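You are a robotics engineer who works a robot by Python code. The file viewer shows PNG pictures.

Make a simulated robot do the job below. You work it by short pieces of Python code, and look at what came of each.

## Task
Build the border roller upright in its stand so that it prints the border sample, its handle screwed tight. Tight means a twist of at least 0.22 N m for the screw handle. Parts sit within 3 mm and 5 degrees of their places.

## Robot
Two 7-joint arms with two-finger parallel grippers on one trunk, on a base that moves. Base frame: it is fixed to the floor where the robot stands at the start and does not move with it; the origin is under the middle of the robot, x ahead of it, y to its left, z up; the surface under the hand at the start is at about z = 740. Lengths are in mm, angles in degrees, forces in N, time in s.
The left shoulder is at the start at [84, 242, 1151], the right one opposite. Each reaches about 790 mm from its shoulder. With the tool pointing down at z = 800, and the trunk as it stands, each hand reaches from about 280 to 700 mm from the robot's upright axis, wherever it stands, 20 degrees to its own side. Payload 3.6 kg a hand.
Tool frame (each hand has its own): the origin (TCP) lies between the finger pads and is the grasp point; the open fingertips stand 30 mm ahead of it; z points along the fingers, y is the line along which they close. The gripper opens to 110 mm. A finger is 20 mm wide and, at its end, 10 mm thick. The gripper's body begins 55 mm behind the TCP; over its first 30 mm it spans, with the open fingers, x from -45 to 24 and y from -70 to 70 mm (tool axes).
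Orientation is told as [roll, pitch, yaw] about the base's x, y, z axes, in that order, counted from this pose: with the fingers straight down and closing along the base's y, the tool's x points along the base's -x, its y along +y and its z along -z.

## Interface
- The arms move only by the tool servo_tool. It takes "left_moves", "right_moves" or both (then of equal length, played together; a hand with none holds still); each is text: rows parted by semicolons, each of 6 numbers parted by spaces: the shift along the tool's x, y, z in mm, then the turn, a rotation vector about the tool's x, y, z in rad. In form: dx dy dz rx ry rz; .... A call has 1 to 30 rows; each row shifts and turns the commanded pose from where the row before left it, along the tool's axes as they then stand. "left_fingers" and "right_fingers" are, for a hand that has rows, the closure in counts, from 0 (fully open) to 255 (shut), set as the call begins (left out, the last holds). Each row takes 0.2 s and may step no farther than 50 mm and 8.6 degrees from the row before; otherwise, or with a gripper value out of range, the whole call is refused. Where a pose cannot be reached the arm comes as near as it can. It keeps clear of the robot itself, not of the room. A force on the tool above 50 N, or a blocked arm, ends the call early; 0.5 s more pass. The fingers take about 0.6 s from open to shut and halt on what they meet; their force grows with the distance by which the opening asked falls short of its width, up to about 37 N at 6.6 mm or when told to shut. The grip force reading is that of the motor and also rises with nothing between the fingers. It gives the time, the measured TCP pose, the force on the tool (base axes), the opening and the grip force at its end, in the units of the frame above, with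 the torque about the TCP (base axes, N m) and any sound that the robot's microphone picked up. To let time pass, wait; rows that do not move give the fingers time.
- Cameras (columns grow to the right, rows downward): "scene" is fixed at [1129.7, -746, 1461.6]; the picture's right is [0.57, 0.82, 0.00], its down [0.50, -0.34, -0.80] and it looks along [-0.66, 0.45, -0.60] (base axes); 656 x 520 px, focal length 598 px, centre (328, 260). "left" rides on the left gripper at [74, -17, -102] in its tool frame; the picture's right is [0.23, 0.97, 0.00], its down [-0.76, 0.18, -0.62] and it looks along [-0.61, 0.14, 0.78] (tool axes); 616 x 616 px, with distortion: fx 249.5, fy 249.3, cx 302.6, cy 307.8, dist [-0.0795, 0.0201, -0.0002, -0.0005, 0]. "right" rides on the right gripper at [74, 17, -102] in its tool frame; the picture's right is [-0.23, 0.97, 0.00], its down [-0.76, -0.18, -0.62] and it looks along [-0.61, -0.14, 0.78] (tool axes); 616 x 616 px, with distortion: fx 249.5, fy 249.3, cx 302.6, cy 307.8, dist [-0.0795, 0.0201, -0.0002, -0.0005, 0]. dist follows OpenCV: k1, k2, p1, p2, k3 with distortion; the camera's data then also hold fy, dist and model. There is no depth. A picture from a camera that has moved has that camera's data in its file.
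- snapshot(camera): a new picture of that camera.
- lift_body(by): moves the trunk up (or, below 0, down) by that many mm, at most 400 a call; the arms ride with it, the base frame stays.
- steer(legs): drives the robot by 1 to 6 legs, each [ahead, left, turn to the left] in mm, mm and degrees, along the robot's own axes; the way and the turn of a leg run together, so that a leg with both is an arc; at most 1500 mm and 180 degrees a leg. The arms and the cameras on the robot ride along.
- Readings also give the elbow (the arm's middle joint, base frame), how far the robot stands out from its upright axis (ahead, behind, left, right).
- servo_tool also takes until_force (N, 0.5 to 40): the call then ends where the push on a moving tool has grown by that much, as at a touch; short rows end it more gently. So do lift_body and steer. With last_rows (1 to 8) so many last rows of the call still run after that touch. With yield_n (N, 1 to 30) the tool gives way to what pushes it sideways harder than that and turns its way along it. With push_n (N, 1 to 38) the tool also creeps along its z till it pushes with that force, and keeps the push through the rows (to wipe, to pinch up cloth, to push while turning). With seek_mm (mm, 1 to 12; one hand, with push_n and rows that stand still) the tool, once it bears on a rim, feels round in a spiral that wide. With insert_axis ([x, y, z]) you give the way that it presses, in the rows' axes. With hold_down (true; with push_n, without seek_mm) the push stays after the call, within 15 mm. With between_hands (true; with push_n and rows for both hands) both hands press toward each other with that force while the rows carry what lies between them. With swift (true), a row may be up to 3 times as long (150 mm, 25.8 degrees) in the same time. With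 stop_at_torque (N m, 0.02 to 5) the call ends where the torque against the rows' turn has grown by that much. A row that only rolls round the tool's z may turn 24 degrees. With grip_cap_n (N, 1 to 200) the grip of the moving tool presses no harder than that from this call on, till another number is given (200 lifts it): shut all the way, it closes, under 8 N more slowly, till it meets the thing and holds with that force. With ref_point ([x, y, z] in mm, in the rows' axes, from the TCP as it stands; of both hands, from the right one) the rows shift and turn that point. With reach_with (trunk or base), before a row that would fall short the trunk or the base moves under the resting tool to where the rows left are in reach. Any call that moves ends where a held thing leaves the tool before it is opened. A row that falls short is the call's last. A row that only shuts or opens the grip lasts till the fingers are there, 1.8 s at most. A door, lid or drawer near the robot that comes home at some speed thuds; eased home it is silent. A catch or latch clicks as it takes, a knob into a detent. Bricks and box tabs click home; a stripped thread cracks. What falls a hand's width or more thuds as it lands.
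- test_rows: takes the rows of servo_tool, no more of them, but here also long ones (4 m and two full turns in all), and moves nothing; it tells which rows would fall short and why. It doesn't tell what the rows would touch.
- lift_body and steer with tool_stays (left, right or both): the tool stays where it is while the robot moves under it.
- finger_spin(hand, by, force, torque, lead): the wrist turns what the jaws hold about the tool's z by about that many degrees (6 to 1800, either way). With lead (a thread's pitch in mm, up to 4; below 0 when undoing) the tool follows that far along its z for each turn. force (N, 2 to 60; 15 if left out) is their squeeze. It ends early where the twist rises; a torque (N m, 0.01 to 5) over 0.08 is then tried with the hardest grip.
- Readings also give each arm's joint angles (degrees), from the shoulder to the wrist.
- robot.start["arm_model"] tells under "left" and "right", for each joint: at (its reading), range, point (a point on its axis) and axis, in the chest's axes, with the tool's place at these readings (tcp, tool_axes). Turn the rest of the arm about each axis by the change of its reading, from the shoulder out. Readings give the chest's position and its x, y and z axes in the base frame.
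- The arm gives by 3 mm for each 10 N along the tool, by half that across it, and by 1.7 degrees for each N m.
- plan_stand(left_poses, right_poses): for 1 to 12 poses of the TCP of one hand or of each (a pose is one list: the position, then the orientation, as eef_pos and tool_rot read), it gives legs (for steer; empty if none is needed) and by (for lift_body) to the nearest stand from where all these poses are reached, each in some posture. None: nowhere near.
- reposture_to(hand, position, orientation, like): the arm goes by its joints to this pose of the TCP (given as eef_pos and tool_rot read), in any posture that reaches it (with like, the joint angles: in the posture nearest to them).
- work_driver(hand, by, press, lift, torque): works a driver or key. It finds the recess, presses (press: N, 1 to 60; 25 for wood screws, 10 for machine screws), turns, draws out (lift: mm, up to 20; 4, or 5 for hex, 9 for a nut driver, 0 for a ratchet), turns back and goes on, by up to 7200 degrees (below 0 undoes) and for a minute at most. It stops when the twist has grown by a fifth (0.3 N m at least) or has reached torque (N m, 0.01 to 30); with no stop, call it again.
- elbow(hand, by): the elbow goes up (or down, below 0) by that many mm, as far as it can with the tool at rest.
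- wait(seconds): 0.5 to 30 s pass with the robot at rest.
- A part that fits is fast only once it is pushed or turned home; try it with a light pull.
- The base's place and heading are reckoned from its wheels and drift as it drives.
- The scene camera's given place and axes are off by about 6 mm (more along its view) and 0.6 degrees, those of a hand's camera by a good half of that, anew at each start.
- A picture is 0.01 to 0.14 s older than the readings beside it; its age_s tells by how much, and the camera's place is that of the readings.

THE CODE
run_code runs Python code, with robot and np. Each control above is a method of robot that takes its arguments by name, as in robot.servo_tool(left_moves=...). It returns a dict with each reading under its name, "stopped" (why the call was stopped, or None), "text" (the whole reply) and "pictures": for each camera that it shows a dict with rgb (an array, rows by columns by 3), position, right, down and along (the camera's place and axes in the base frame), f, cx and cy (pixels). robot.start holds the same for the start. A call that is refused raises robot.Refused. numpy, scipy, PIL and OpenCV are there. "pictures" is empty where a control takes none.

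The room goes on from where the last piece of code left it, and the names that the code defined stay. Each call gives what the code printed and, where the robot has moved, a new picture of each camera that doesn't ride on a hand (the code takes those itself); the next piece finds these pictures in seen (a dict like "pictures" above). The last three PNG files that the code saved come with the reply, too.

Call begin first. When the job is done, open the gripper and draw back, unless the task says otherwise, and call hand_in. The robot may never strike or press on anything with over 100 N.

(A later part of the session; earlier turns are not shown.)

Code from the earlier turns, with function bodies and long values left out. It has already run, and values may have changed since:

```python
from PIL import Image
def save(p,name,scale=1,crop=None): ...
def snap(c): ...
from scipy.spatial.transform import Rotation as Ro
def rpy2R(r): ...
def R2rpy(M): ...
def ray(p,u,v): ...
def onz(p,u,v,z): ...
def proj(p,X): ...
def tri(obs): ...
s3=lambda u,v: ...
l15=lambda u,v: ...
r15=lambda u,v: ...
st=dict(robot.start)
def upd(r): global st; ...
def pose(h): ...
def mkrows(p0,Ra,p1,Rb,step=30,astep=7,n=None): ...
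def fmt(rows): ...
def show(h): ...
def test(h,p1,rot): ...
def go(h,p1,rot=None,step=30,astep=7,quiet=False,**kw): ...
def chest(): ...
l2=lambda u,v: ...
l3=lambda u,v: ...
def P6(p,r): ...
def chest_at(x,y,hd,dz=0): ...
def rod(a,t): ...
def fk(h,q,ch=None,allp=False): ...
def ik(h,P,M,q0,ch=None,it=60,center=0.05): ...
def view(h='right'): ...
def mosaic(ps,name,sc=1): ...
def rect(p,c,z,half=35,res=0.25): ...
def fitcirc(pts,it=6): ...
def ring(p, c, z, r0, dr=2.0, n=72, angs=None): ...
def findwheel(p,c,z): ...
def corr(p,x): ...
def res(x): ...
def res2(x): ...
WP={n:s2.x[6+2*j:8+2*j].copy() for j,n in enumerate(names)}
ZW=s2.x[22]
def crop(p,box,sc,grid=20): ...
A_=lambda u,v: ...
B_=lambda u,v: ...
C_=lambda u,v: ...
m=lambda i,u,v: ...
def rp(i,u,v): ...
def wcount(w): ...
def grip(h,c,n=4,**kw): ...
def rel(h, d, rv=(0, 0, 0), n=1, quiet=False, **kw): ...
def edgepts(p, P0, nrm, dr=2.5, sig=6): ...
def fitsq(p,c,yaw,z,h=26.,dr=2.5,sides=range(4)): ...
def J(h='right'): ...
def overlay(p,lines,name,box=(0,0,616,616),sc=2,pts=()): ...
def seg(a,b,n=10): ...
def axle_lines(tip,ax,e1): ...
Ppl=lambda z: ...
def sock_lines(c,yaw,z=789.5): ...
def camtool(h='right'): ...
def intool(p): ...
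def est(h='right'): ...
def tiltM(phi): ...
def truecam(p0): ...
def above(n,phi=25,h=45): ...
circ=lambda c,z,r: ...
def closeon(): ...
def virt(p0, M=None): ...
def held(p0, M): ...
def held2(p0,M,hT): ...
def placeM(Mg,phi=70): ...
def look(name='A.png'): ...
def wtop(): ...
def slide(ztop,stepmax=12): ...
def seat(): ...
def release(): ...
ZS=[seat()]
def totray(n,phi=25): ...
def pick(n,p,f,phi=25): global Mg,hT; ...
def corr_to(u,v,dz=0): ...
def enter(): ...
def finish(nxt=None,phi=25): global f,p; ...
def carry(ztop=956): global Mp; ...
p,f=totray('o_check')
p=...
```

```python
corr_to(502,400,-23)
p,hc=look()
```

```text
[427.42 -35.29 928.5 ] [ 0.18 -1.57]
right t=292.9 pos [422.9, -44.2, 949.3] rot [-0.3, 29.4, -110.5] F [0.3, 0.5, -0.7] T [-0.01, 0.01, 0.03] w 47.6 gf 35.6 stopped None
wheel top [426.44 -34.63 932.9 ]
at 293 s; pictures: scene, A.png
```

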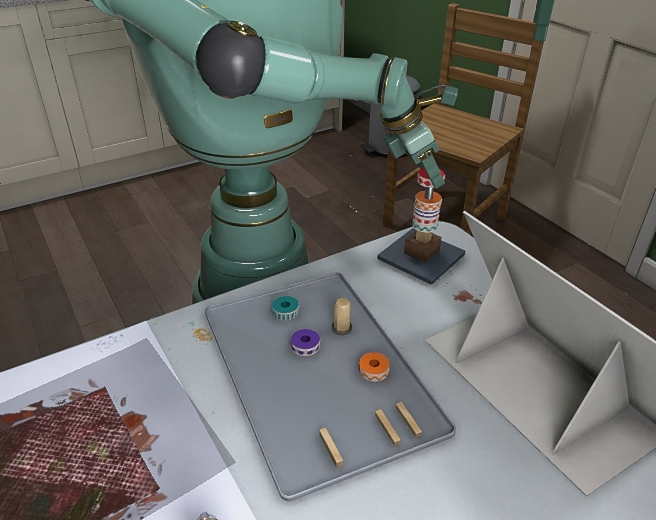

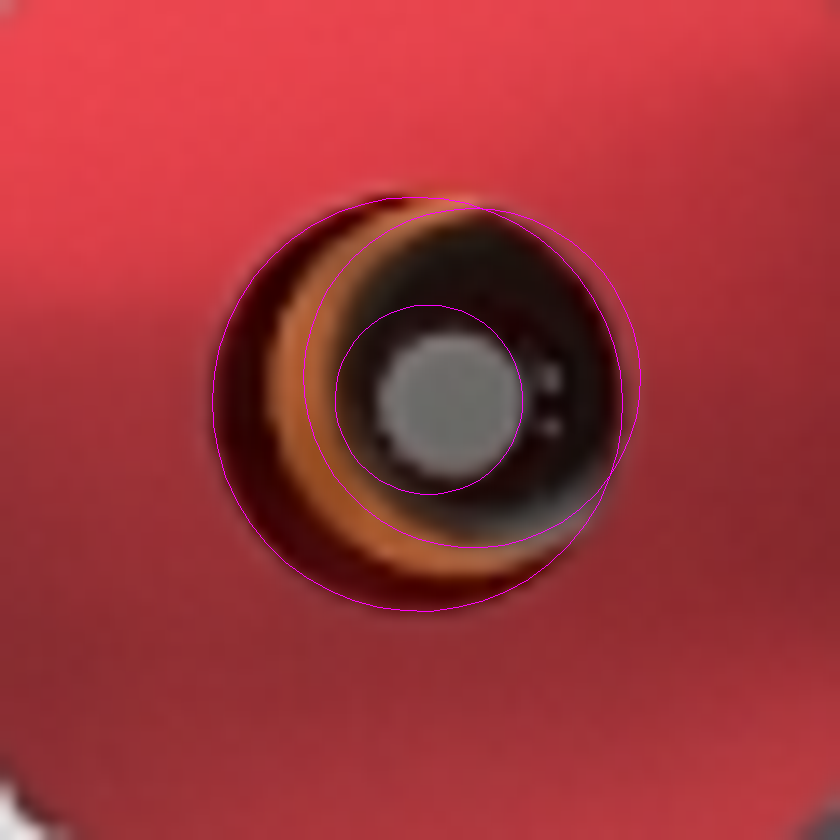

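```python
corr_to(446,403)
finish('t_bars')
```

```text
[427.01 -35.12 928.5 ] [ 0.57 -0.49]
right t=294.1 pos [424.2, -46.0, 945.4] rot [-0.3, 29.4, -110.4] F [-0.1, 0.2, -0.1] T [-0.01, 0.0, 0.01] w 47.6 gf 35.6 stopped None
right t=294.9 pos [422.7, -44.9, 940.9] rot [-0.3, 29.4, -110.4] F [-0.7, -0.4, -0.3] T [-0.02, -0.01, -0.01] w 47.6 gf 35.8 stopped None
right t=295.8 pos [423.3, -44.5, 939.2] rot [-0.3, 29.4, -110.5] F [0.1, 0.5, -0.3] T [0.01, -0.04, -0.02] w 47.6 gf 35.2 stopped None
right t=296.8 pos [422.6, -46.1, 935.2] rot [-0.3, 29.4, -110.5] F [0.5, 0.3, -0.5] T [0.0, 0.0, 0.02] w 47.6 gf 34.6 stopped None
right t=297.6 pos [423.9, -46.2, 930.7] rot [-0.4, 29.5, -110.5] F [0.1, 0.3, -0.2] T [0.02, 0.02, -0.02] w 47.6 gf 35.9 stopped None
right t=298.5 pos [422.9, -45.7, 927.2] rot [-0.4, 29.4, -110.3] F [0.5, 0.4, -0.3] T [0.02, -0.02, 0.0] w 47.6 gf 35.3 stopped None
right t=299.3 pos [422.7, -45.7, 921.8] rot [-0.4, 29.4, -110.4] F [0.0, 0.0, -0.6] T [0.02, 0.01, -0.01] w 47.6 gf 35.7 stopped None
right t=299.8 pos [424.5, -46.7, 920.4] rot [-0.4, 29.4, -110.4] F [0.6, 0.5, -0.8] T [0.02, 0.0, -0.02] w 47.6 gf 36.0 stopped None
right t=301.9 pos [423.2, -45.5, 915.4] rot [-0.2, 29.6, -110.3] F [1.3, -0.3, 5.0] T [0.04, -0.12, -0.03] w 47.6 gf 35.5 stopped None
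seated wheel top 898.8026235531065 steps 4
[np.float64(835.0187002447733), np.float64(850.8247508030578), np.float64(868.0751525657506), np.float64(883.344675169075), np.float64(898.8026235531065)]
right t=303.1 pos [423.0, -47.0, 913.5] rot [-0.2, 29.6, -110.3] F [0.3, 0.2, 0.0] T [0.0, 0.0, 0.0] w 65.8 gf 0.0 stopped None
right t=304.3 pos [423.5, -46.4, 984.7] rot [-0.2, 29.6, -110.3] F [-0.1, 0.8, -0.5] T [-0.02, -0.02, 0.01] w 65.8 gf 0.1 stopped None
right t=309.0 pos [405.6, -355.0, 822.7] rot [0.5, 30.2, -154.7] F [0.1, -0.3, 1.1] T [-0.02, 0.0, -0.01] w 65.8 gf 0.0 stopped None
   q [60.4, 38.5, -116.3, 115.1, 25.9, -68.7, -74.7] elbow [318.5, -646.4, 1130.7]
t_bars (array([ 413.78, -349.36]), np.float64(8.444415555205916), np.float64(0.09402912884256123), array([ 413.75, -349.28]), np.float64(23.84493916431047), np.float64(0.1344850669698303)) prior [ 414.4  -349.56]
at 309 s; pictures: scene, B.png
```

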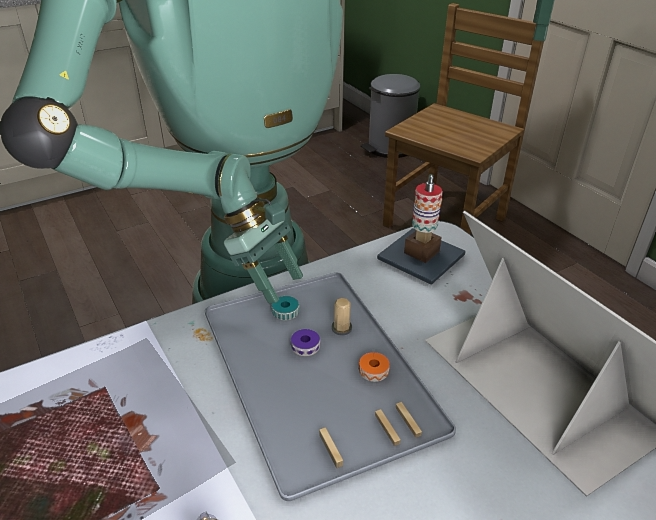

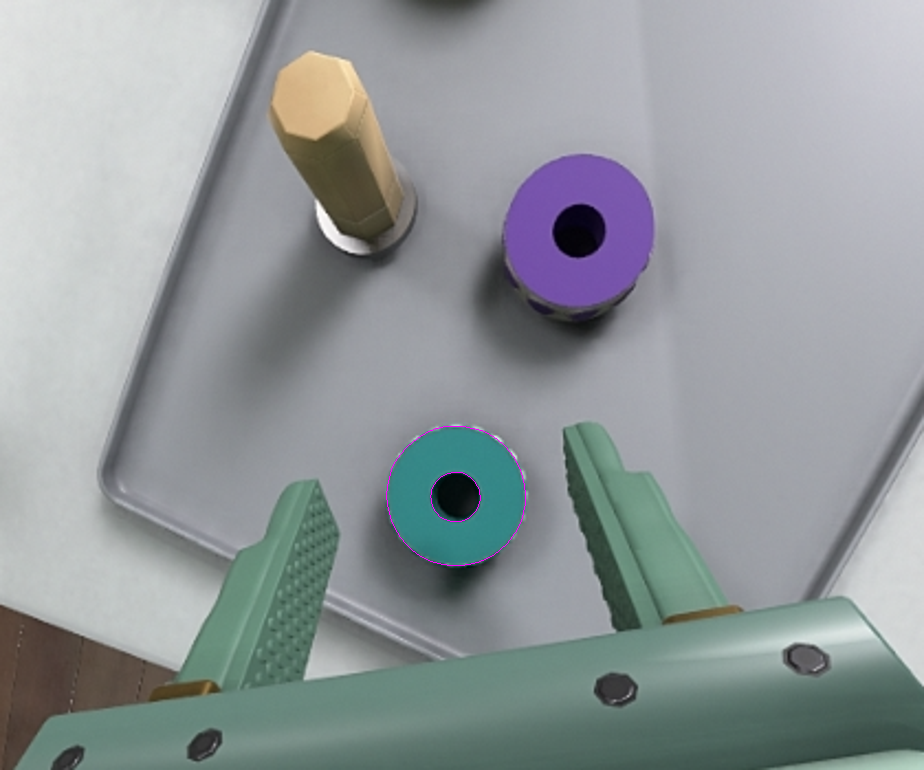

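```python
PH=[p]
if pick('t_bars',p,f): p,hc=carry(956)
```

```text
right t=309.9 pos [406.7, -353.8, 796.2] rot [0.0, 30.0, -155.1] F [0.3, 0.5, 0.7] T [-0.01, -0.01, 0.01] w 56.7 gf 0.0 stopped None
second [ -1.19  -0.04 -20.6 ]
right t=311.3 pos [404.6, -354.0, 776.1] rot [-0.1, 30.1, -155.0] F [-0.2, 0.0, 0.4] T [0.02, 0.01, 0.02] w 56.7 gf 0.0 stopped None
right t=312.2 pos [405.4, -353.9, 777.3] rot [-0.2, 30.2, -155.0] F [1.1, -1.1, -0.6] T [0.0, 0.0, -0.01] w 53.6 gf 0.1 stopped None
right t=313.6 pos [405.0, -353.8, 777.0] rot [-0.2, 30.2, -155.0] F [-0.4, 0.3, -0.2] T [-0.02, 0.02, -0.02] w 48.2 gf 14.5 stopped None
right t=314.1 pos [405.0, -353.8, 776.9] rot [-0.2, 30.2, -155.0] F [-1.0, -0.6, 1.4] T [0.01, -0.01, 0.03] w 48.0 gf 35.5 stopped None
held [ 0.95 -0.25 19.33] 0.052855769440544355 0.16646849351137027
right t=315.5 pos [404.1, -353.4, 847.5] rot [-0.2, 30.1, -155.0] F [-0.4, -0.8, -1.0] T [-0.02, 0.02, -0.01] w 48.0 gf 35.4 stopped None
after lift [ 0.99 -0.21 18.91] 0.23140372915585933
right t=323.2 pos [423.4, -44.3, 971.4] rot [-0.4, 30.0, -110.2] F [-1.0, 0.4, -0.4] T [0.01, 0.01, -0.02] w 48.0 gf 35.2 stopped None
   q [87.6, -7.6, -111.7, 90.7, 75.7, -52.2, -123.7] elbow [410.5, -404.1, 1241.9]
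(array([ 1.23,  0.01, 18.71]), np.float64(0.3382981904921567))
wheel top [427.06 -34.58 955.81]
at 323 s; pictures: scene, A.png
```

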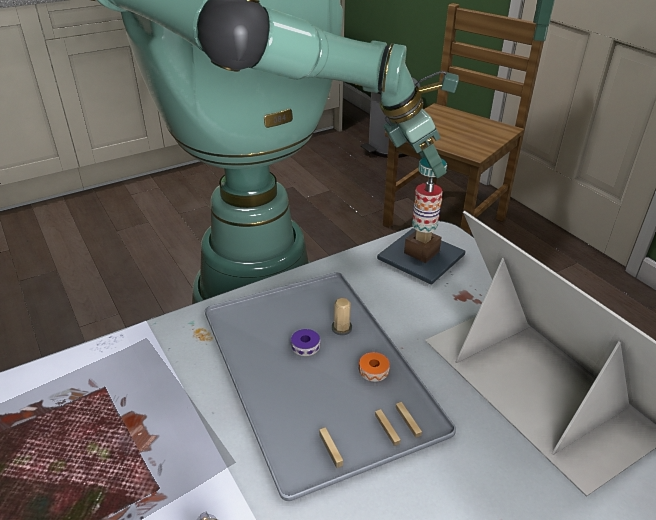

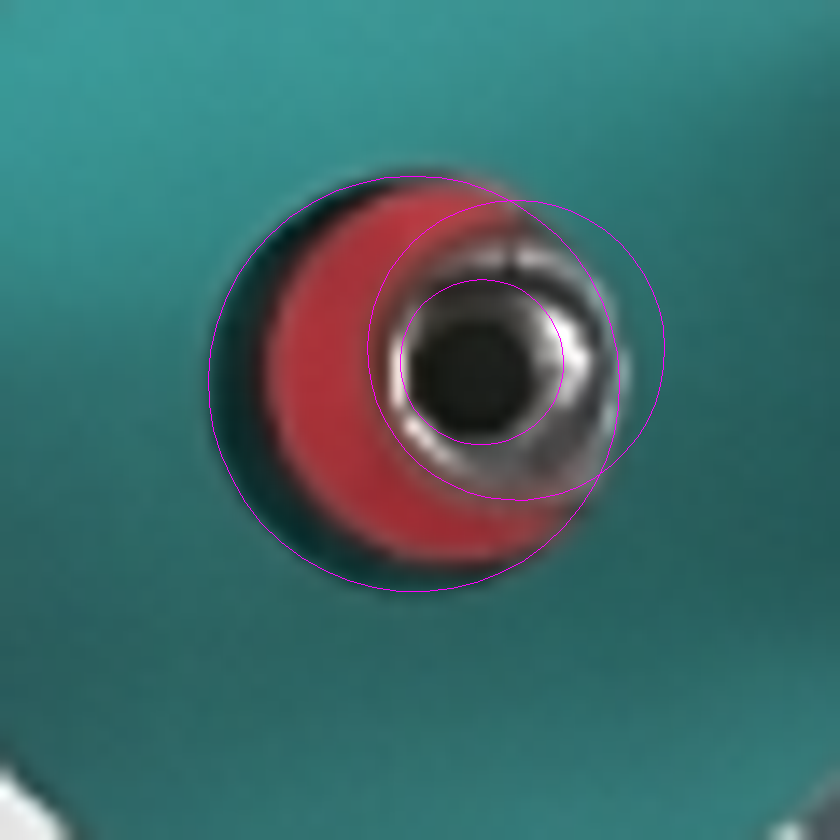

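```python
corr_to(475,375,-23)
p,hc=look()
```

```text
[426.47 -34.93 928.5 ] [-0.59 -0.35]
right t=325.4 pos [422.3, -45.8, 949.3] rot [-0.3, 29.9, -110.0] F [0.2, 0.4, 0.1] T [0.02, 0.01, -0.01] w 48.0 gf 35.0 stopped None
wheel top [426.16 -36.17 932.84]
at 325 s; pictures: scene, A.png
```

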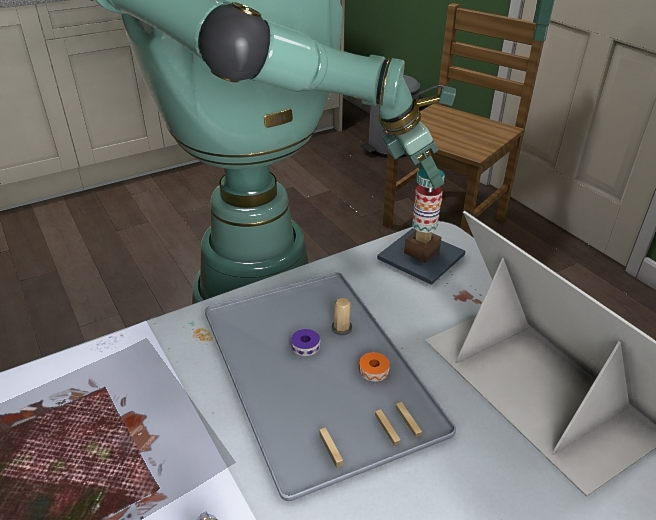

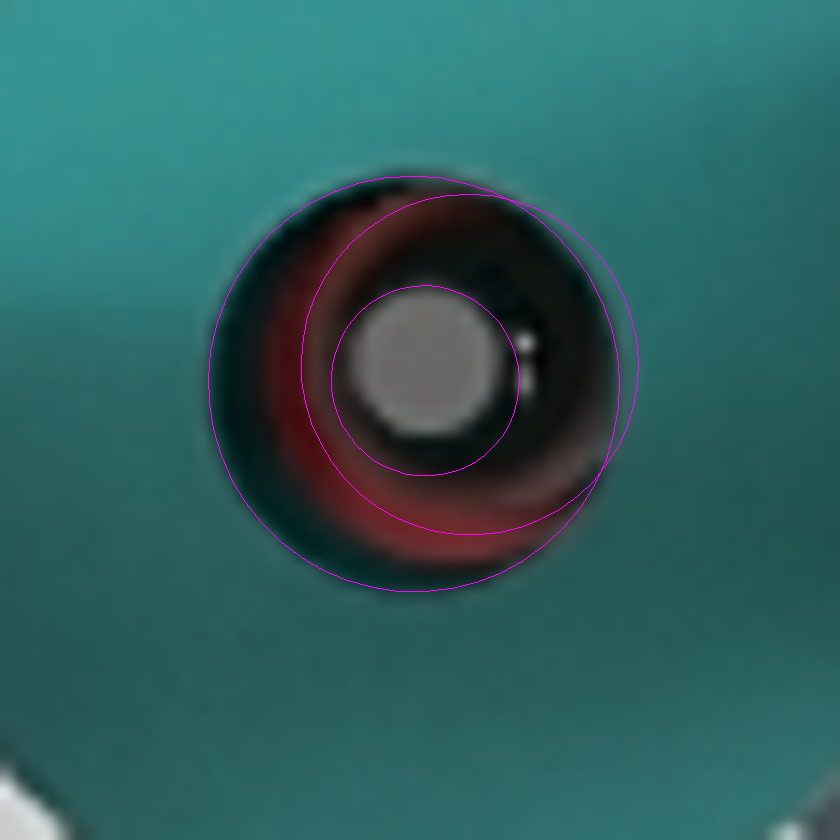

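```python
corr_to(425,368)
for k in range(6):
    if wtop()<920: break
    r=rel('right',[0,0,-4],n=2,until_force=6)
    if r['stopped'] or st['right_ft_force'][2]>3: break
ZS.append(seat());print(ZS)
if abs(ZS[-1]-915)<3:
    release()
    pt=truecam(view());save(pt,'A.png',5,(230,200,400,360))
    go('right',[450,-160,1000],[0,15,190],step=30,quiet=True)
    go('right',[470,-170,960],[0,-5,140],step=30,quiet=True)
    go('right',[450,-110,935],[0,-50,105],step=20);J()
    ps=truecam(view());Image.fromarray(ps['rgb']).crop((180,40,440,390)).rotate(180).resize((1040,1400),Image.BICUBIC).save('B.png')
```

```text
[426.45 -35.69 928.5 ] [0.29 0.48]
right t=326.4 pos [422.4, -44.6, 945.1] rot [-0.4, 30.0, -110.1] F [0.9, 0.1, -0.6] T [0.04, 0.01, 0.02] w 48.0 gf 35.3 stopped None
right t=327.2 pos [422.9, -45.3, 941.0] rot [-0.3, 29.9, -110.1] F [0.5, 0.1, -0.3] T [-0.02, 0.0, -0.03] w 48.0 gf 35.6 stopped None
right t=328.0 pos [423.4, -45.6, 936.7] rot [-0.3, 30.0, -110.1] F [-0.6, -0.8, -0.1] T [0.0, 0.01, 0.0] w 48.0 gf 35.2 stopped None
right t=328.7 pos [422.6, -45.3, 933.4] rot [-0.2, 30.0, -110.1] F [0.2, 0.4, -0.1] T [0.03, 0.0, 0.01] w 48.0 gf 35.3 stopped None
right t=329.6 pos [421.5, -45.3, 931.5] rot [-0.2, 30.1, -110.1] F [0.4, -0.7, 3.1] T [0.07, -0.09, 0.01] w 48.0 gf 35.5 stopped None
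seated wheel top 915.2586933469053 steps 2
[np.float64(835.0187002447733), np.float64(850.8247508030578), np.float64(868.0751525657506), np.float64(883.344675169075), np.float64(898.8026235531065), np.float64(915.2586933469053)]
right t=330.6 pos [422.2, -45.2, 930.0] rot [-0.2, 30.1, -110.0] F [0.1, -0.5, 1.1] T [-0.02, 0.04, -0.02] w 65.9 gf 0.0 stopped None
right t=331.6 pos [421.4, -46.8, 986.4] rot [-0.2, 30.1, -110.1] F [-0.3, -0.9, 0.3] T [0.02, 0.02, 0.0] w 65.9 gf 0.0 stopped None
right t=338.1 pos [450.4, -110.2, 936.3] rot [0.3, -50.2, 104.8] F [0.9, -0.2, -0.1] T [-0.03, 0.01, -0.02] w 65.9 gf 0.1 stopped None
   q [69.1, 11.9, -98.4, 81.5, 119.5, -41.4, -45.9] elbow [393.3, -508.5, 1151.8]
at 338 s; pictures: scene, A.png, B.png
```

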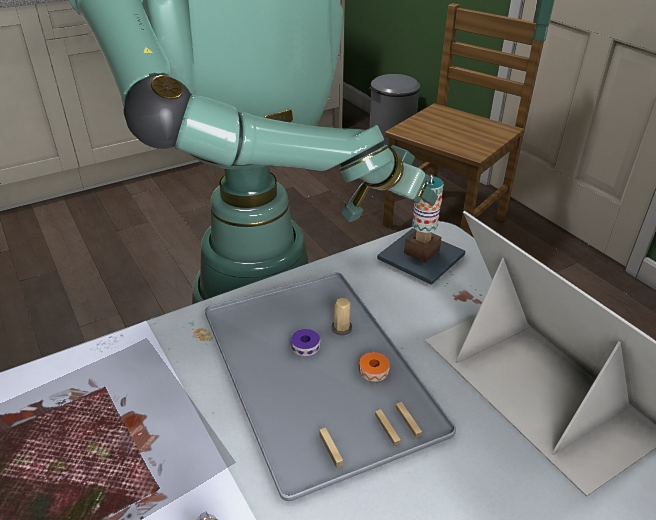

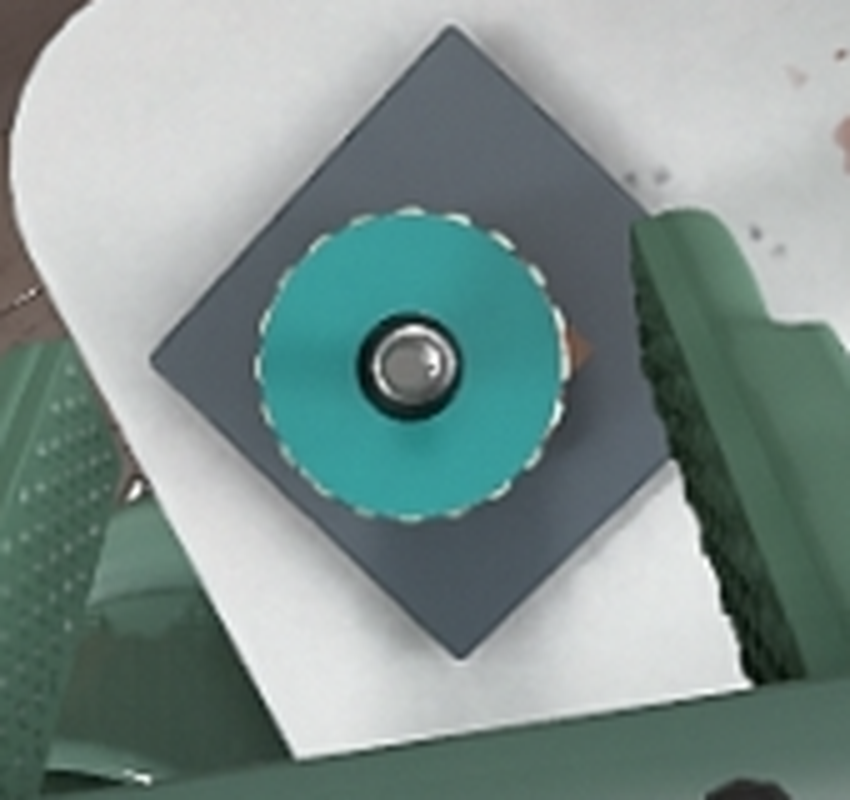

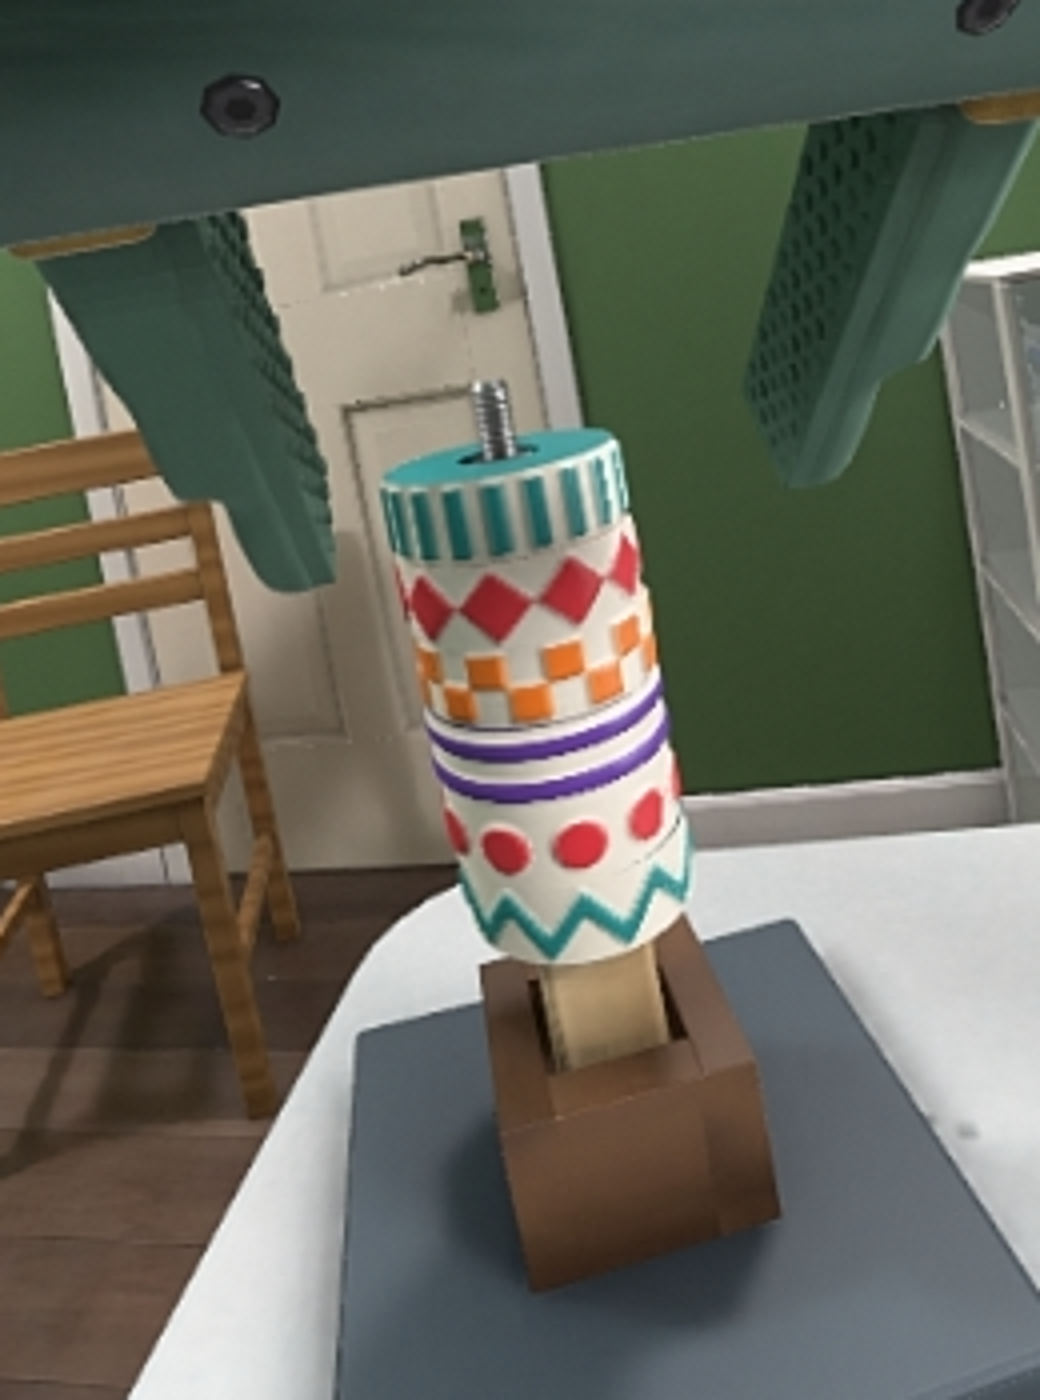

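```python
Image.fromarray(ps['rgb']).crop((300,265,335,305)).rotate(180).resize((700,800),Image.BICUBIC).save('C.png')
print('stub tip',tri([(pt,230+408/5-.5,200+366/5-.5),(ps,439.5-489/4,389.5-383/4)]))
q=st['right_joint angles']
for yaw in (30,90,150):
  for z in (1010,980,955):
    q2,e,mg,el=ik('right',np.array([427,-35,z]),rpy2R([0,0,yaw]),q);print(yaw,z,q2.round(),round(e,1),round(mg),el.round())
go('right',[480,-200,950],[0,-20,90],step=25,quiet=True)
VH=[]
go('right',[504,-289,860],[0,-15,70],step=25);VH.append(truecam(view()))
go('right',[504,-289,850],[0,0,20],step=25);VH.append(truecam(view()));J()
ims=[rect(p_,(504,-289),802,25,0.1)[0] for p_ in VH+PH]
Image.fromarray(np.hstack(ims)).save('A.png');mosaic(VH,'B.png',1.3)
```

```text
stub tip (array([427.96, -35.49, 929.79]), [[0.2, -0.2], [0.2, -0.0]])
30 1010 [  78.  -22.  -89.   62.  109. -109.   90.] 16.6 1 [ 378. -327. 1210.]
30 980 [  73.  -22.  -89.   59.  103. -108.   87.] 21.8 1 [ 370. -327. 1186.]
30 955 [  69.  -22.  -88.   57.   98. -106.   85.] 28.3 1 [ 363. -327. 1168.]
90 1010 [  78.  -22.  -88.   62.  108. -109.   30.] 16.6 1 [ 378. -327. 1208.]
90 980 [  73.  -22.  -88.   59.  103. -108.   28.] 21.8 1 [ 370. -327. 1185.]
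90 955 [  69.  -22.  -88.   57.   98. -106.   25.] 28.3 1 [ 362. -327. 1167.]
150 1010 [  78.  -22.  -88.   62.  108. -109.  -30.] 16.5 1 [ 378. -327. 1208.]
150 980 [  73.  -22.  -88.   59.  102. -108.  -32.] 21.7 1 [ 370. -327. 1185.]
150 955 [  69.  -22.  -88.   57.   98. -106.  -35.] 28.2 1 [ 362. -327. 1167.]
right t=341.1 pos [503.2, -287.8, 858.4] rot [0.1, -14.9, 69.9] F [-0.3, -0.1, -0.8] T [-0.03, -0.04, -0.02] w 65.9 gf 0.1 stopped None
right t=343.1 pos [506.1, -288.9, 851.3] rot [-0.3, 0.1, 20.1] F [-0.3, -0.1, 0.2] T [0.02, 0.02, 0.01] w 65.9 gf 0.0 stopped None
   q [84.4, 9.5, -124.6, 79.4, 102.6, -62.1, 70.9] elbow [415.8, -502.0, 1217.8]
at 343 s; pictures: scene, C.png, A.png, B.png
```

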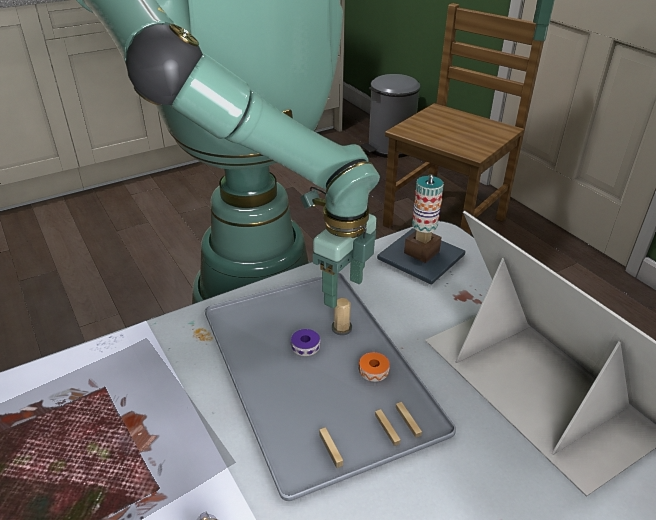

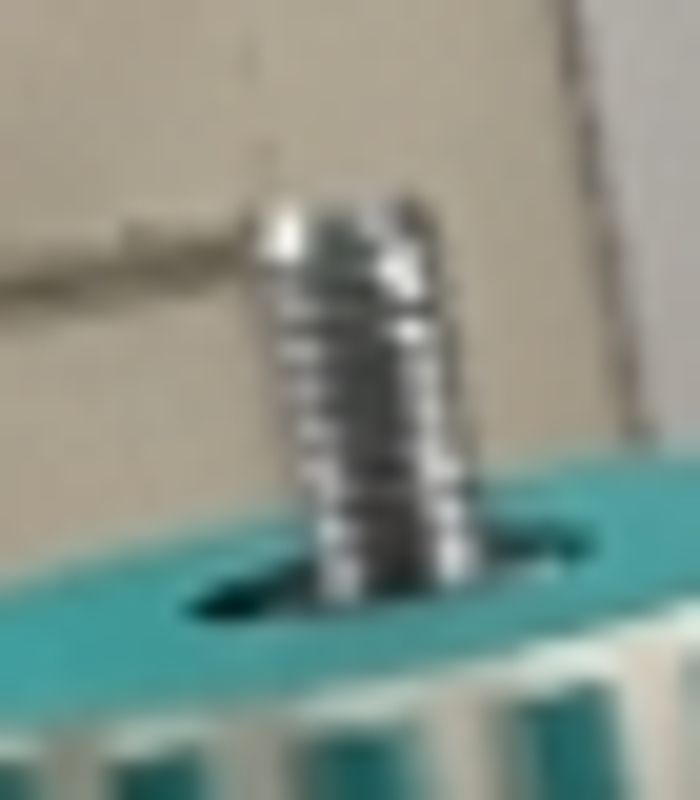

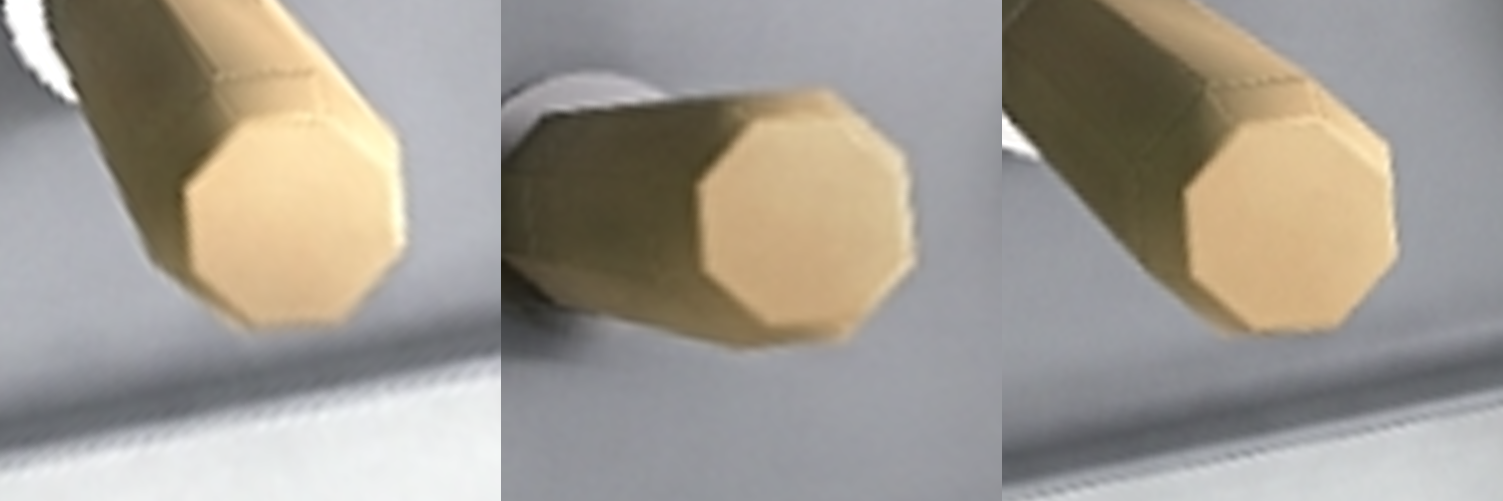

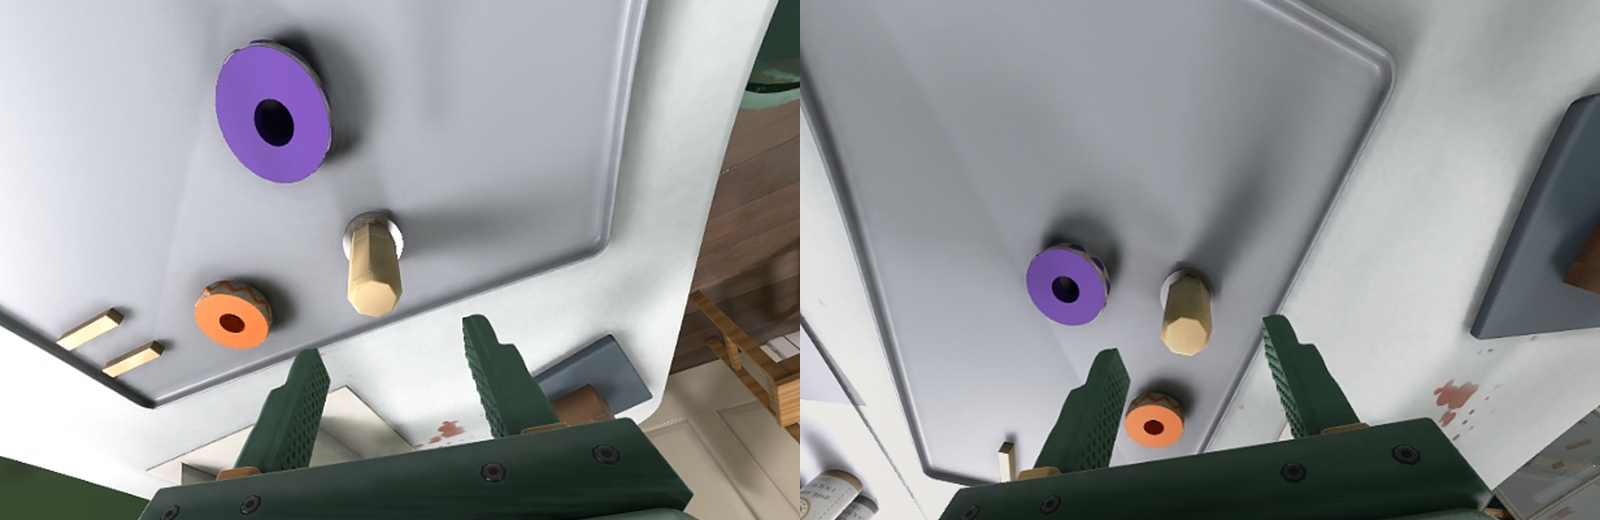

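```python
go('right',[505,-340,900],None)
r=upd(robot.steer(legs=[[-10,90,0]]));show('right');print(st['robot x, y, heading'],st['chest position'])
q=st['right_joint angles']
for yaw in (0,90,180):
  for z in (1010,955):
    q2,e,mg,el=ik('right',np.array([427,-35,z]),rpy2R([0,0,yaw]),q);print(yaw,z,q2.round(),round(e,1),round(mg),el.round())
go('right',[507.8,-292,850],[0,0,87],right_fingers=wcount(50));J()
ph=truecam(view())
for n in('p_dots','o_zig'): print(n,findwheel(ph,WP[n],ZW),WP[n])
def octa(c,z,af,yaw): 
    a=np.radians(yaw+22.5+45*np.arange(9));r=af/2/np.cos(np.pi/8);return np.c_[c[0]+r*np.cos(a),c[1]+r*np.sin(a),np.full(9,z)]
H=np.array([507.8,-292.])
overlay(ph,[octa(H,803.5,21,-3),octa(H,798,25,-3),octa(H,755,25,-3),circ(H,748,17)],'A.png',(255,190,345,290),10)
```

```text
right t=344.1 pos [504.2, -340.6, 900.1] rot [-0.1, -0.1, 20.3] F [0.6, -0.6, 0.3] T [-0.03, -0.02, 0.0] w 65.9 gf 0.2 stopped None
right t=345.4 pos [493.7, -253.2, 899.6] rot [-0.1, 0.2, 20.1] F [-0.4, -0.2, -0.9] T [0.03, 0.02, 0.02] w 65.9 gf 0.0 stopped None
[54.0, -140.4, -0.1] [82.1, -141.7, 1286.3]
0 1010 [  85.   -6.  -96.   84.  113. -101.  123.] 0.0 17 [ 404. -322. 1234.]
0 955 [  75.   -6.  -94.   80.  103. -103.  120.] 0.0 17 [ 389. -320. 1180.]
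90 1010 [  82.   -6.  -92.   84.  112. -106.   34.] 0.0 17 [ 401. -323. 1218.]
90 955 [  72.   -6.  -92.   80.  102. -105.   30.] 0.0 17 [ 386. -320. 1170.]
180 1010 [  82.   -6.  -92.   84.  112. -107.  -56.] 0.0 17 [ 401. -323. 1217.]
180 955 [  72.   -6.  -92.   80.  102. -106.  -59.] 0.0 17 [ 386. -320. 1170.]
right t=347.9 pos [506.8, -291.3, 848.5] rot [-0.1, 0.4, 87.3] F [-0.4, -0.3, -0.2] T [0.0, 0.0, -0.02] w 49.8 gf 0.2 stopped None
   q [82.6, 24.5, -120.4, 84.6, 97.9, -64.0, -3.8] elbow [389.2, -488.5, 1212.8]
p_dots (array([ 506.17, -368.16]), np.float64(8.425879756413732), np.float64(0.055632369722366605), array([ 506.03, -368.05]), np.float64(24.063292551759904), np.float64(0.17878001564668916)) [ 507.58 -367.78]
o_zig (array([ 614.57, -308.21]), np.float64(8.335632529619991), np.float64(0.13085089637489788), array([ 614.52, -308.18]), np.float64(23.85645090500902), np.float64(0.11735454375756016)) [ 616.13 -307.49]
at 348 s; pictures: scene, A.png
```

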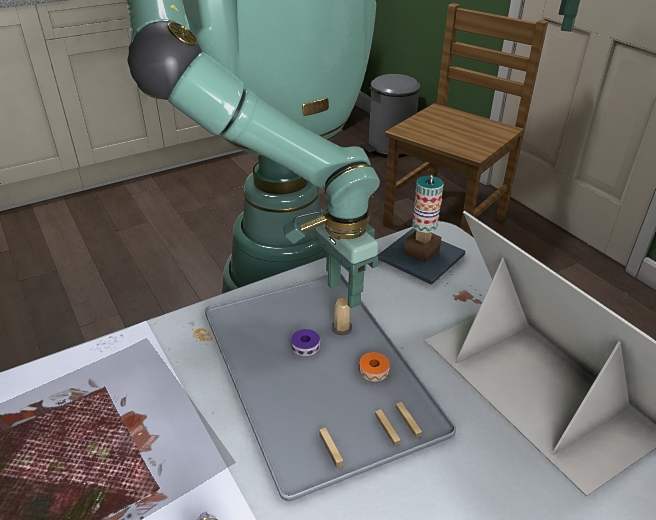

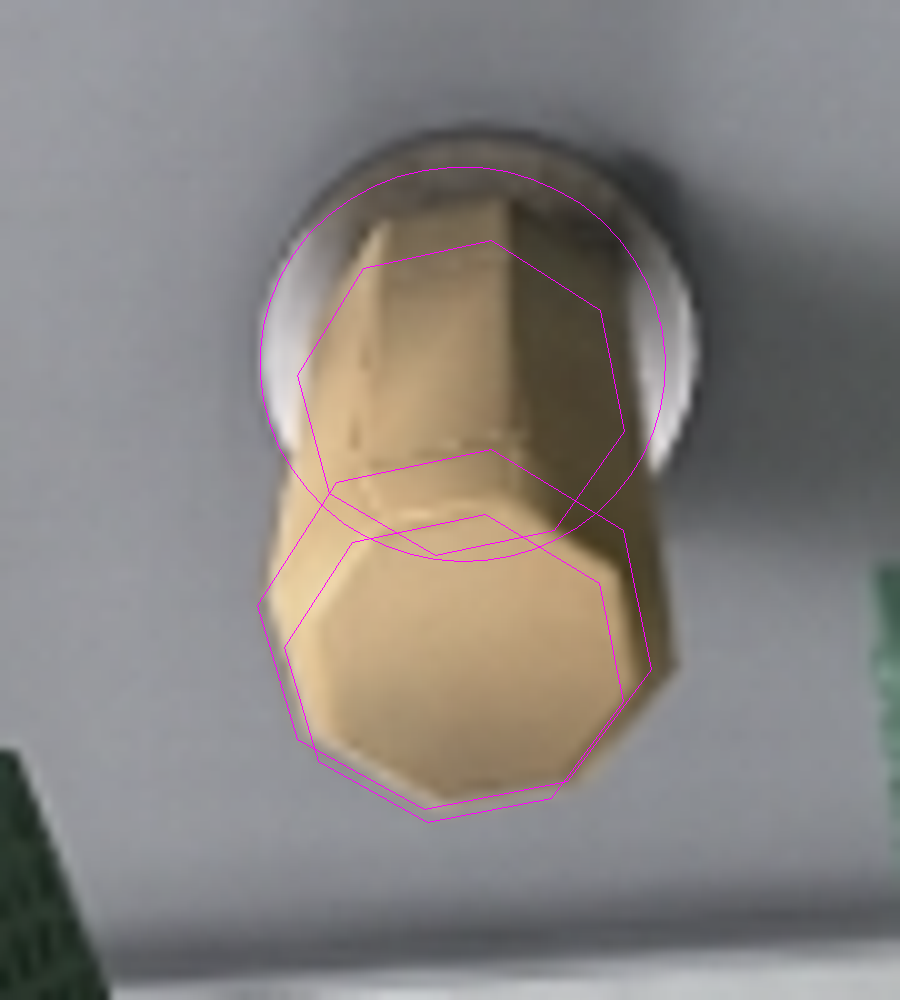

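```python
H=np.array([506.6,-292.9])
M=rpy2R([0,0,87]);dR=np.degrees(Ro.from_matrix(M@ph['M'].T).as_rotvec())
r=rel('right',np.r_[H,789]-ph['Pf'],dR,n=8,until_force=5)
def roll(deg,n=None,quiet=False,dz=0,**kw):
    n=n or int(np.ceil(abs(deg)/8))
    r=upd(robot.servo_tool(right_moves=fmt([[0,0,dz/n,0,0,np.radians(deg)/n]]*n),**kw))
    if not quiet: show('right')
    return r
p1=view()
def hview(p0):
    q=virt(p0,rpy2R([0,0,87]));o=np.zeros(2)
    return np.array(overlay(q,[octa(o,14.5,22,-3),octa(o,9,26,-3),octa(o,-34,26,-3),circ(o,-40,18)],None,(255,235,365,375),5))
grip('right',wcount(32),n=1)
grip('right',255,n=3,grip_cap_n=6);p2=view()
grip('right',wcount(42),n=1)
Image.fromarray(np.hstack([hview(p1),hview(p2)])).save('A.png')
```

```text
right t=350.7 pos [507.4, -291.7, 789.2] rot [0.0, -0.3, 87.1] F [0.3, 0.2, -0.2] T [0.01, 0.03, -0.01] w 49.8 gf 0.0 stopped None
right t=351.4 pos [506.9, -291.5, 789.3] rot [0.1, -0.2, 86.9] F [-0.5, 0.5, -0.3] T [-0.02, -0.01, -0.01] w 32.1 gf 0.0 stopped None
right t=352.6 pos [507.2, -291.8, 788.8] rot [0.2, -0.2, 86.9] F [0.0, -1.5, -1.0] T [0.03, 0.04, -0.01] w 27.8 gf 5.9 stopped None
right t=353.3 pos [505.5, -292.2, 788.8] rot [0.2, -0.2, 86.9] F [0.4, 0.5, 0.0] T [0.0, 0.02, -0.01] w 41.5 gf 0.1 stopped None
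at 353 s; pictures: scene, A.png
```

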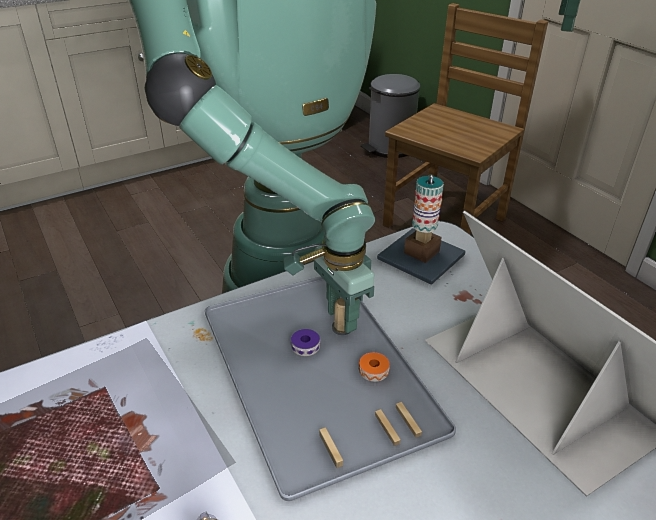

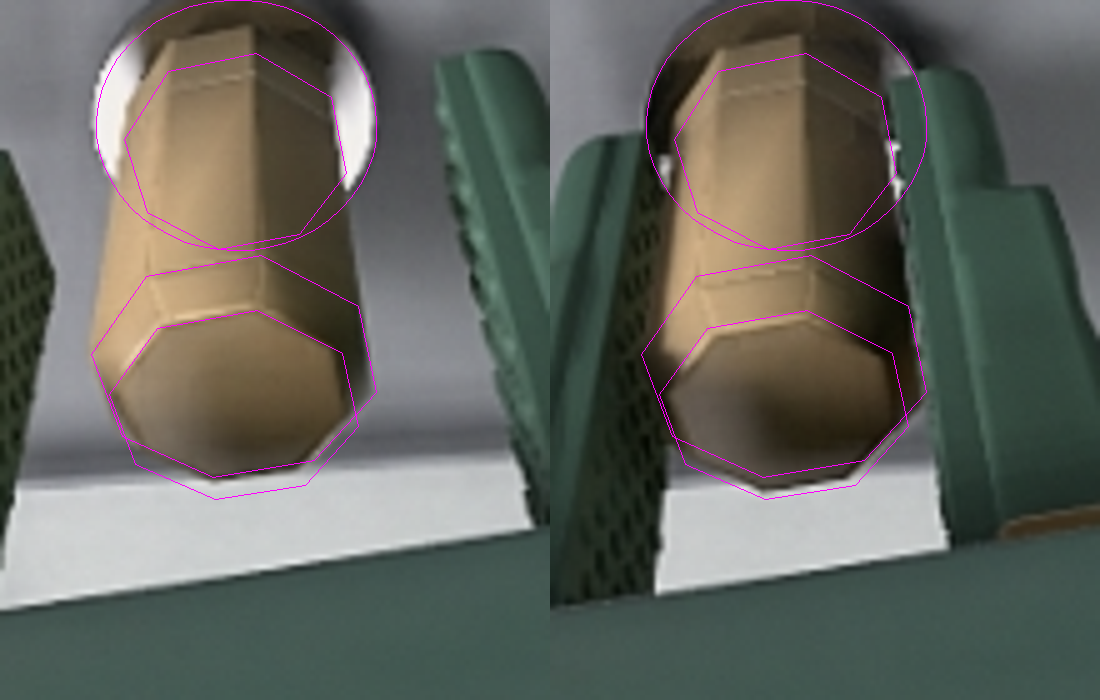

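```python
roll(90)
p3=view()
grip('right',wcount(32),n=1)
grip('right',255,n=4,grip_cap_n=12);p4=view()
grip('right',wcount(42),n=1)
roll(-90)
p5=view()
grip('right',wcount(32),n=1)
grip('right',255,n=4,grip_cap_n=12)
grip('right',255,n=2,grip_cap_n=200);p6=view();J()
Image.fromarray(np.vstack([np.hstack([hview(p3),hview(p4)]),np.hstack([hview(p5),hview(p6)])])).save('A.png')
```

```text
right t=356.3 pos [508.1, -293.1, 789.2] rot [0.3, -0.1, -3.3] F [0.3, 0.7, -0.6] T [-0.04, -0.02, 0.01] w 41.5 gf 0.0 stopped None
right t=357.1 pos [508.2, -293.0, 789.3] rot [0.2, -0.1, -3.3] F [0.4, -0.3, 0.1] T [-0.01, -0.05, 0.02] w 31.6 gf 0.0 stopped None
right t=358.5 pos [507.9, -292.8, 789.7] rot [0.2, 0.0, -3.3] F [-0.7, 0.2, 1.5] T [0.01, -0.04, -0.02] w 27.4 gf 10.3 stopped None
right t=359.1 pos [508.2, -292.8, 789.3] rot [0.2, 0.0, -3.3] F [1.7, -0.6, -0.3] T [0.05, 0.02, 0.01] w 41.7 gf 0.1 stopped None
right t=361.9 pos [506.8, -291.5, 789.9] rot [0.2, -0.1, 87.1] F [0.2, -0.3, 0.4] T [-0.03, -0.02, 0.03] w 41.7 gf 0.2 stopped None
right t=362.8 pos [507.3, -292.1, 791.3] rot [0.3, -0.2, 86.7] F [-0.3, 0.2, -0.9] T [0.02, 0.02, 0.02] w 31.3 gf 0.1 stopped None
right t=364.2 pos [507.9, -292.7, 790.5] rot [0.3, -0.2, 86.6] F [0.7, -0.2, 1.0] T [0.01, -0.05, 0.02] w 27.1 gf 10.4 stopped None
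right t=364.9 pos [506.8, -294.7, 789.5] rot [0.3, -0.2, 86.6] F [-0.2, 0.7, 1.3] T [0.02, -0.01, 0.02] w 26.8 gf 35.1 stopped None
   q [74.1, 21.0, -119.7, 73.3, 95.4, -58.5, -10.1] elbow [378.4, -471.2, 1168.4]
at 365 s; pictures: scene, A.png
```

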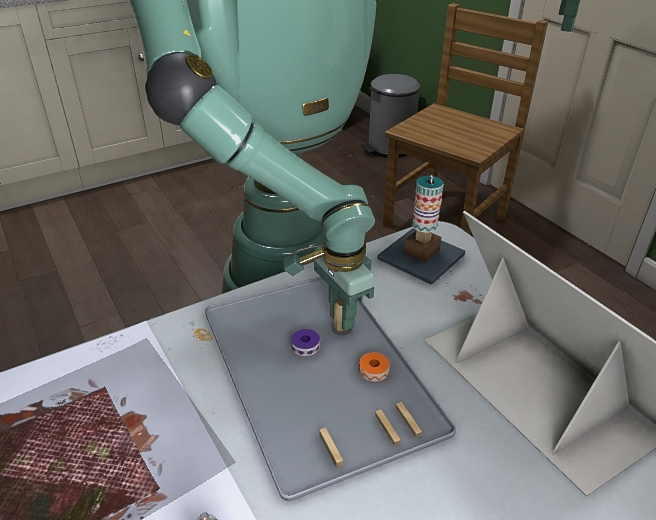

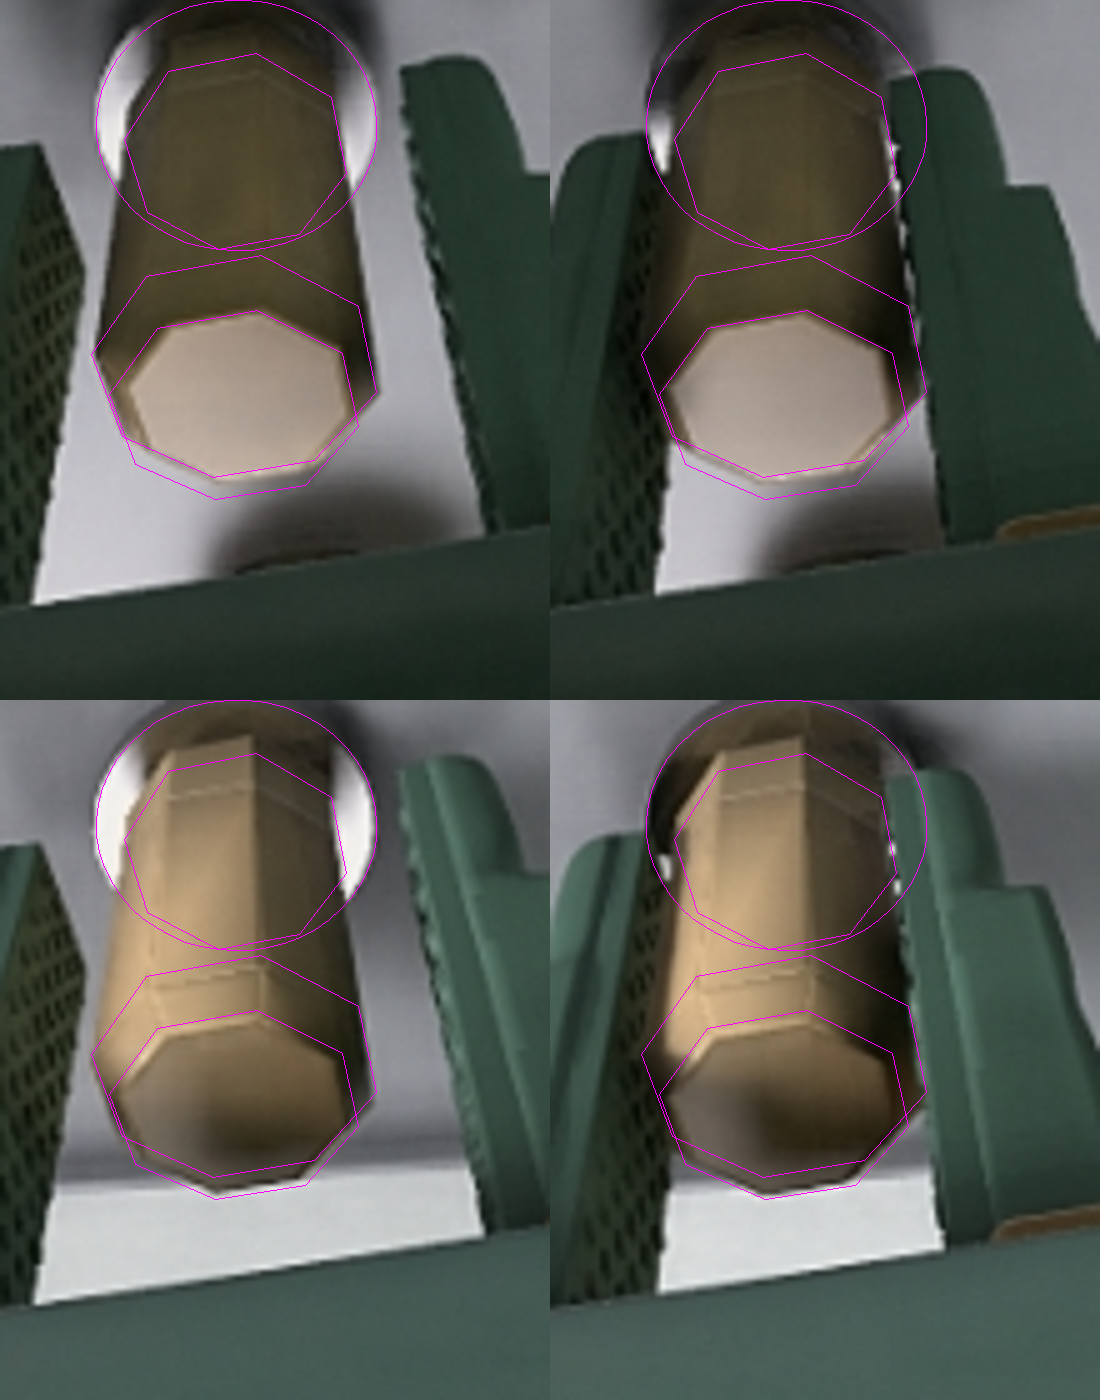

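```python
rel('right',[0,0,60],n=6)
p7=view()
go('right',[490,-260,1020],[0,0,90],step=25,quiet=True)
go('right',[427,-36,1020],[0,0,90],step=25);J()
pa=truecam(view())
def ov(p,name=None):
    c=p['Pf'][:2]
    return np.array(overlay(p,[circ(c,915,24),circ(c,915,8.5),circ(c,929.8,3)],name,(240,140,360,300),6))
roll(-90);pb=truecam(view());J()
Image.fromarray(np.hstack([ov(pa),ov(pb)])).save('A.png')
Image.fromarray(np.hstack([hview(p6),hview(p7),hview(pb)])).save('B.png')
```

```text
right t=366.5 pos [506.4, -293.8, 850.2] rot [0.3, -0.2, 86.7] F [-0.6, 0.0, -1.0] T [0.04, -0.02, -0.02] w 26.8 gf 34.9 stopped None
right t=371.0 pos [424.6, -36.8, 1019.4] rot [0.2, -0.2, 90.0] F [0.5, -0.3, -0.6] T [0.03, 0.03, 0.01] w 26.8 gf 35.2 stopped None
   q [101.5, -9.3, -112.0, 85.5, 122.5, -79.7, 23.9] elbow [401.3, -306.5, 1316.1]
right t=374.0 pos [426.8, -34.4, 1018.6] rot [-0.1, -0.2, -179.5] F [1.2, -0.6, -0.1] T [0.01, 0.03, 0.02] w 26.8 gf 35.7 stopped None
   q [90.2, -6.5, -100.0, 84.6, 116.1, -95.8, -59.9] elbow [406.2, -318.8, 1263.4]
at 374 s; pictures: scene, A.png, B.png
```

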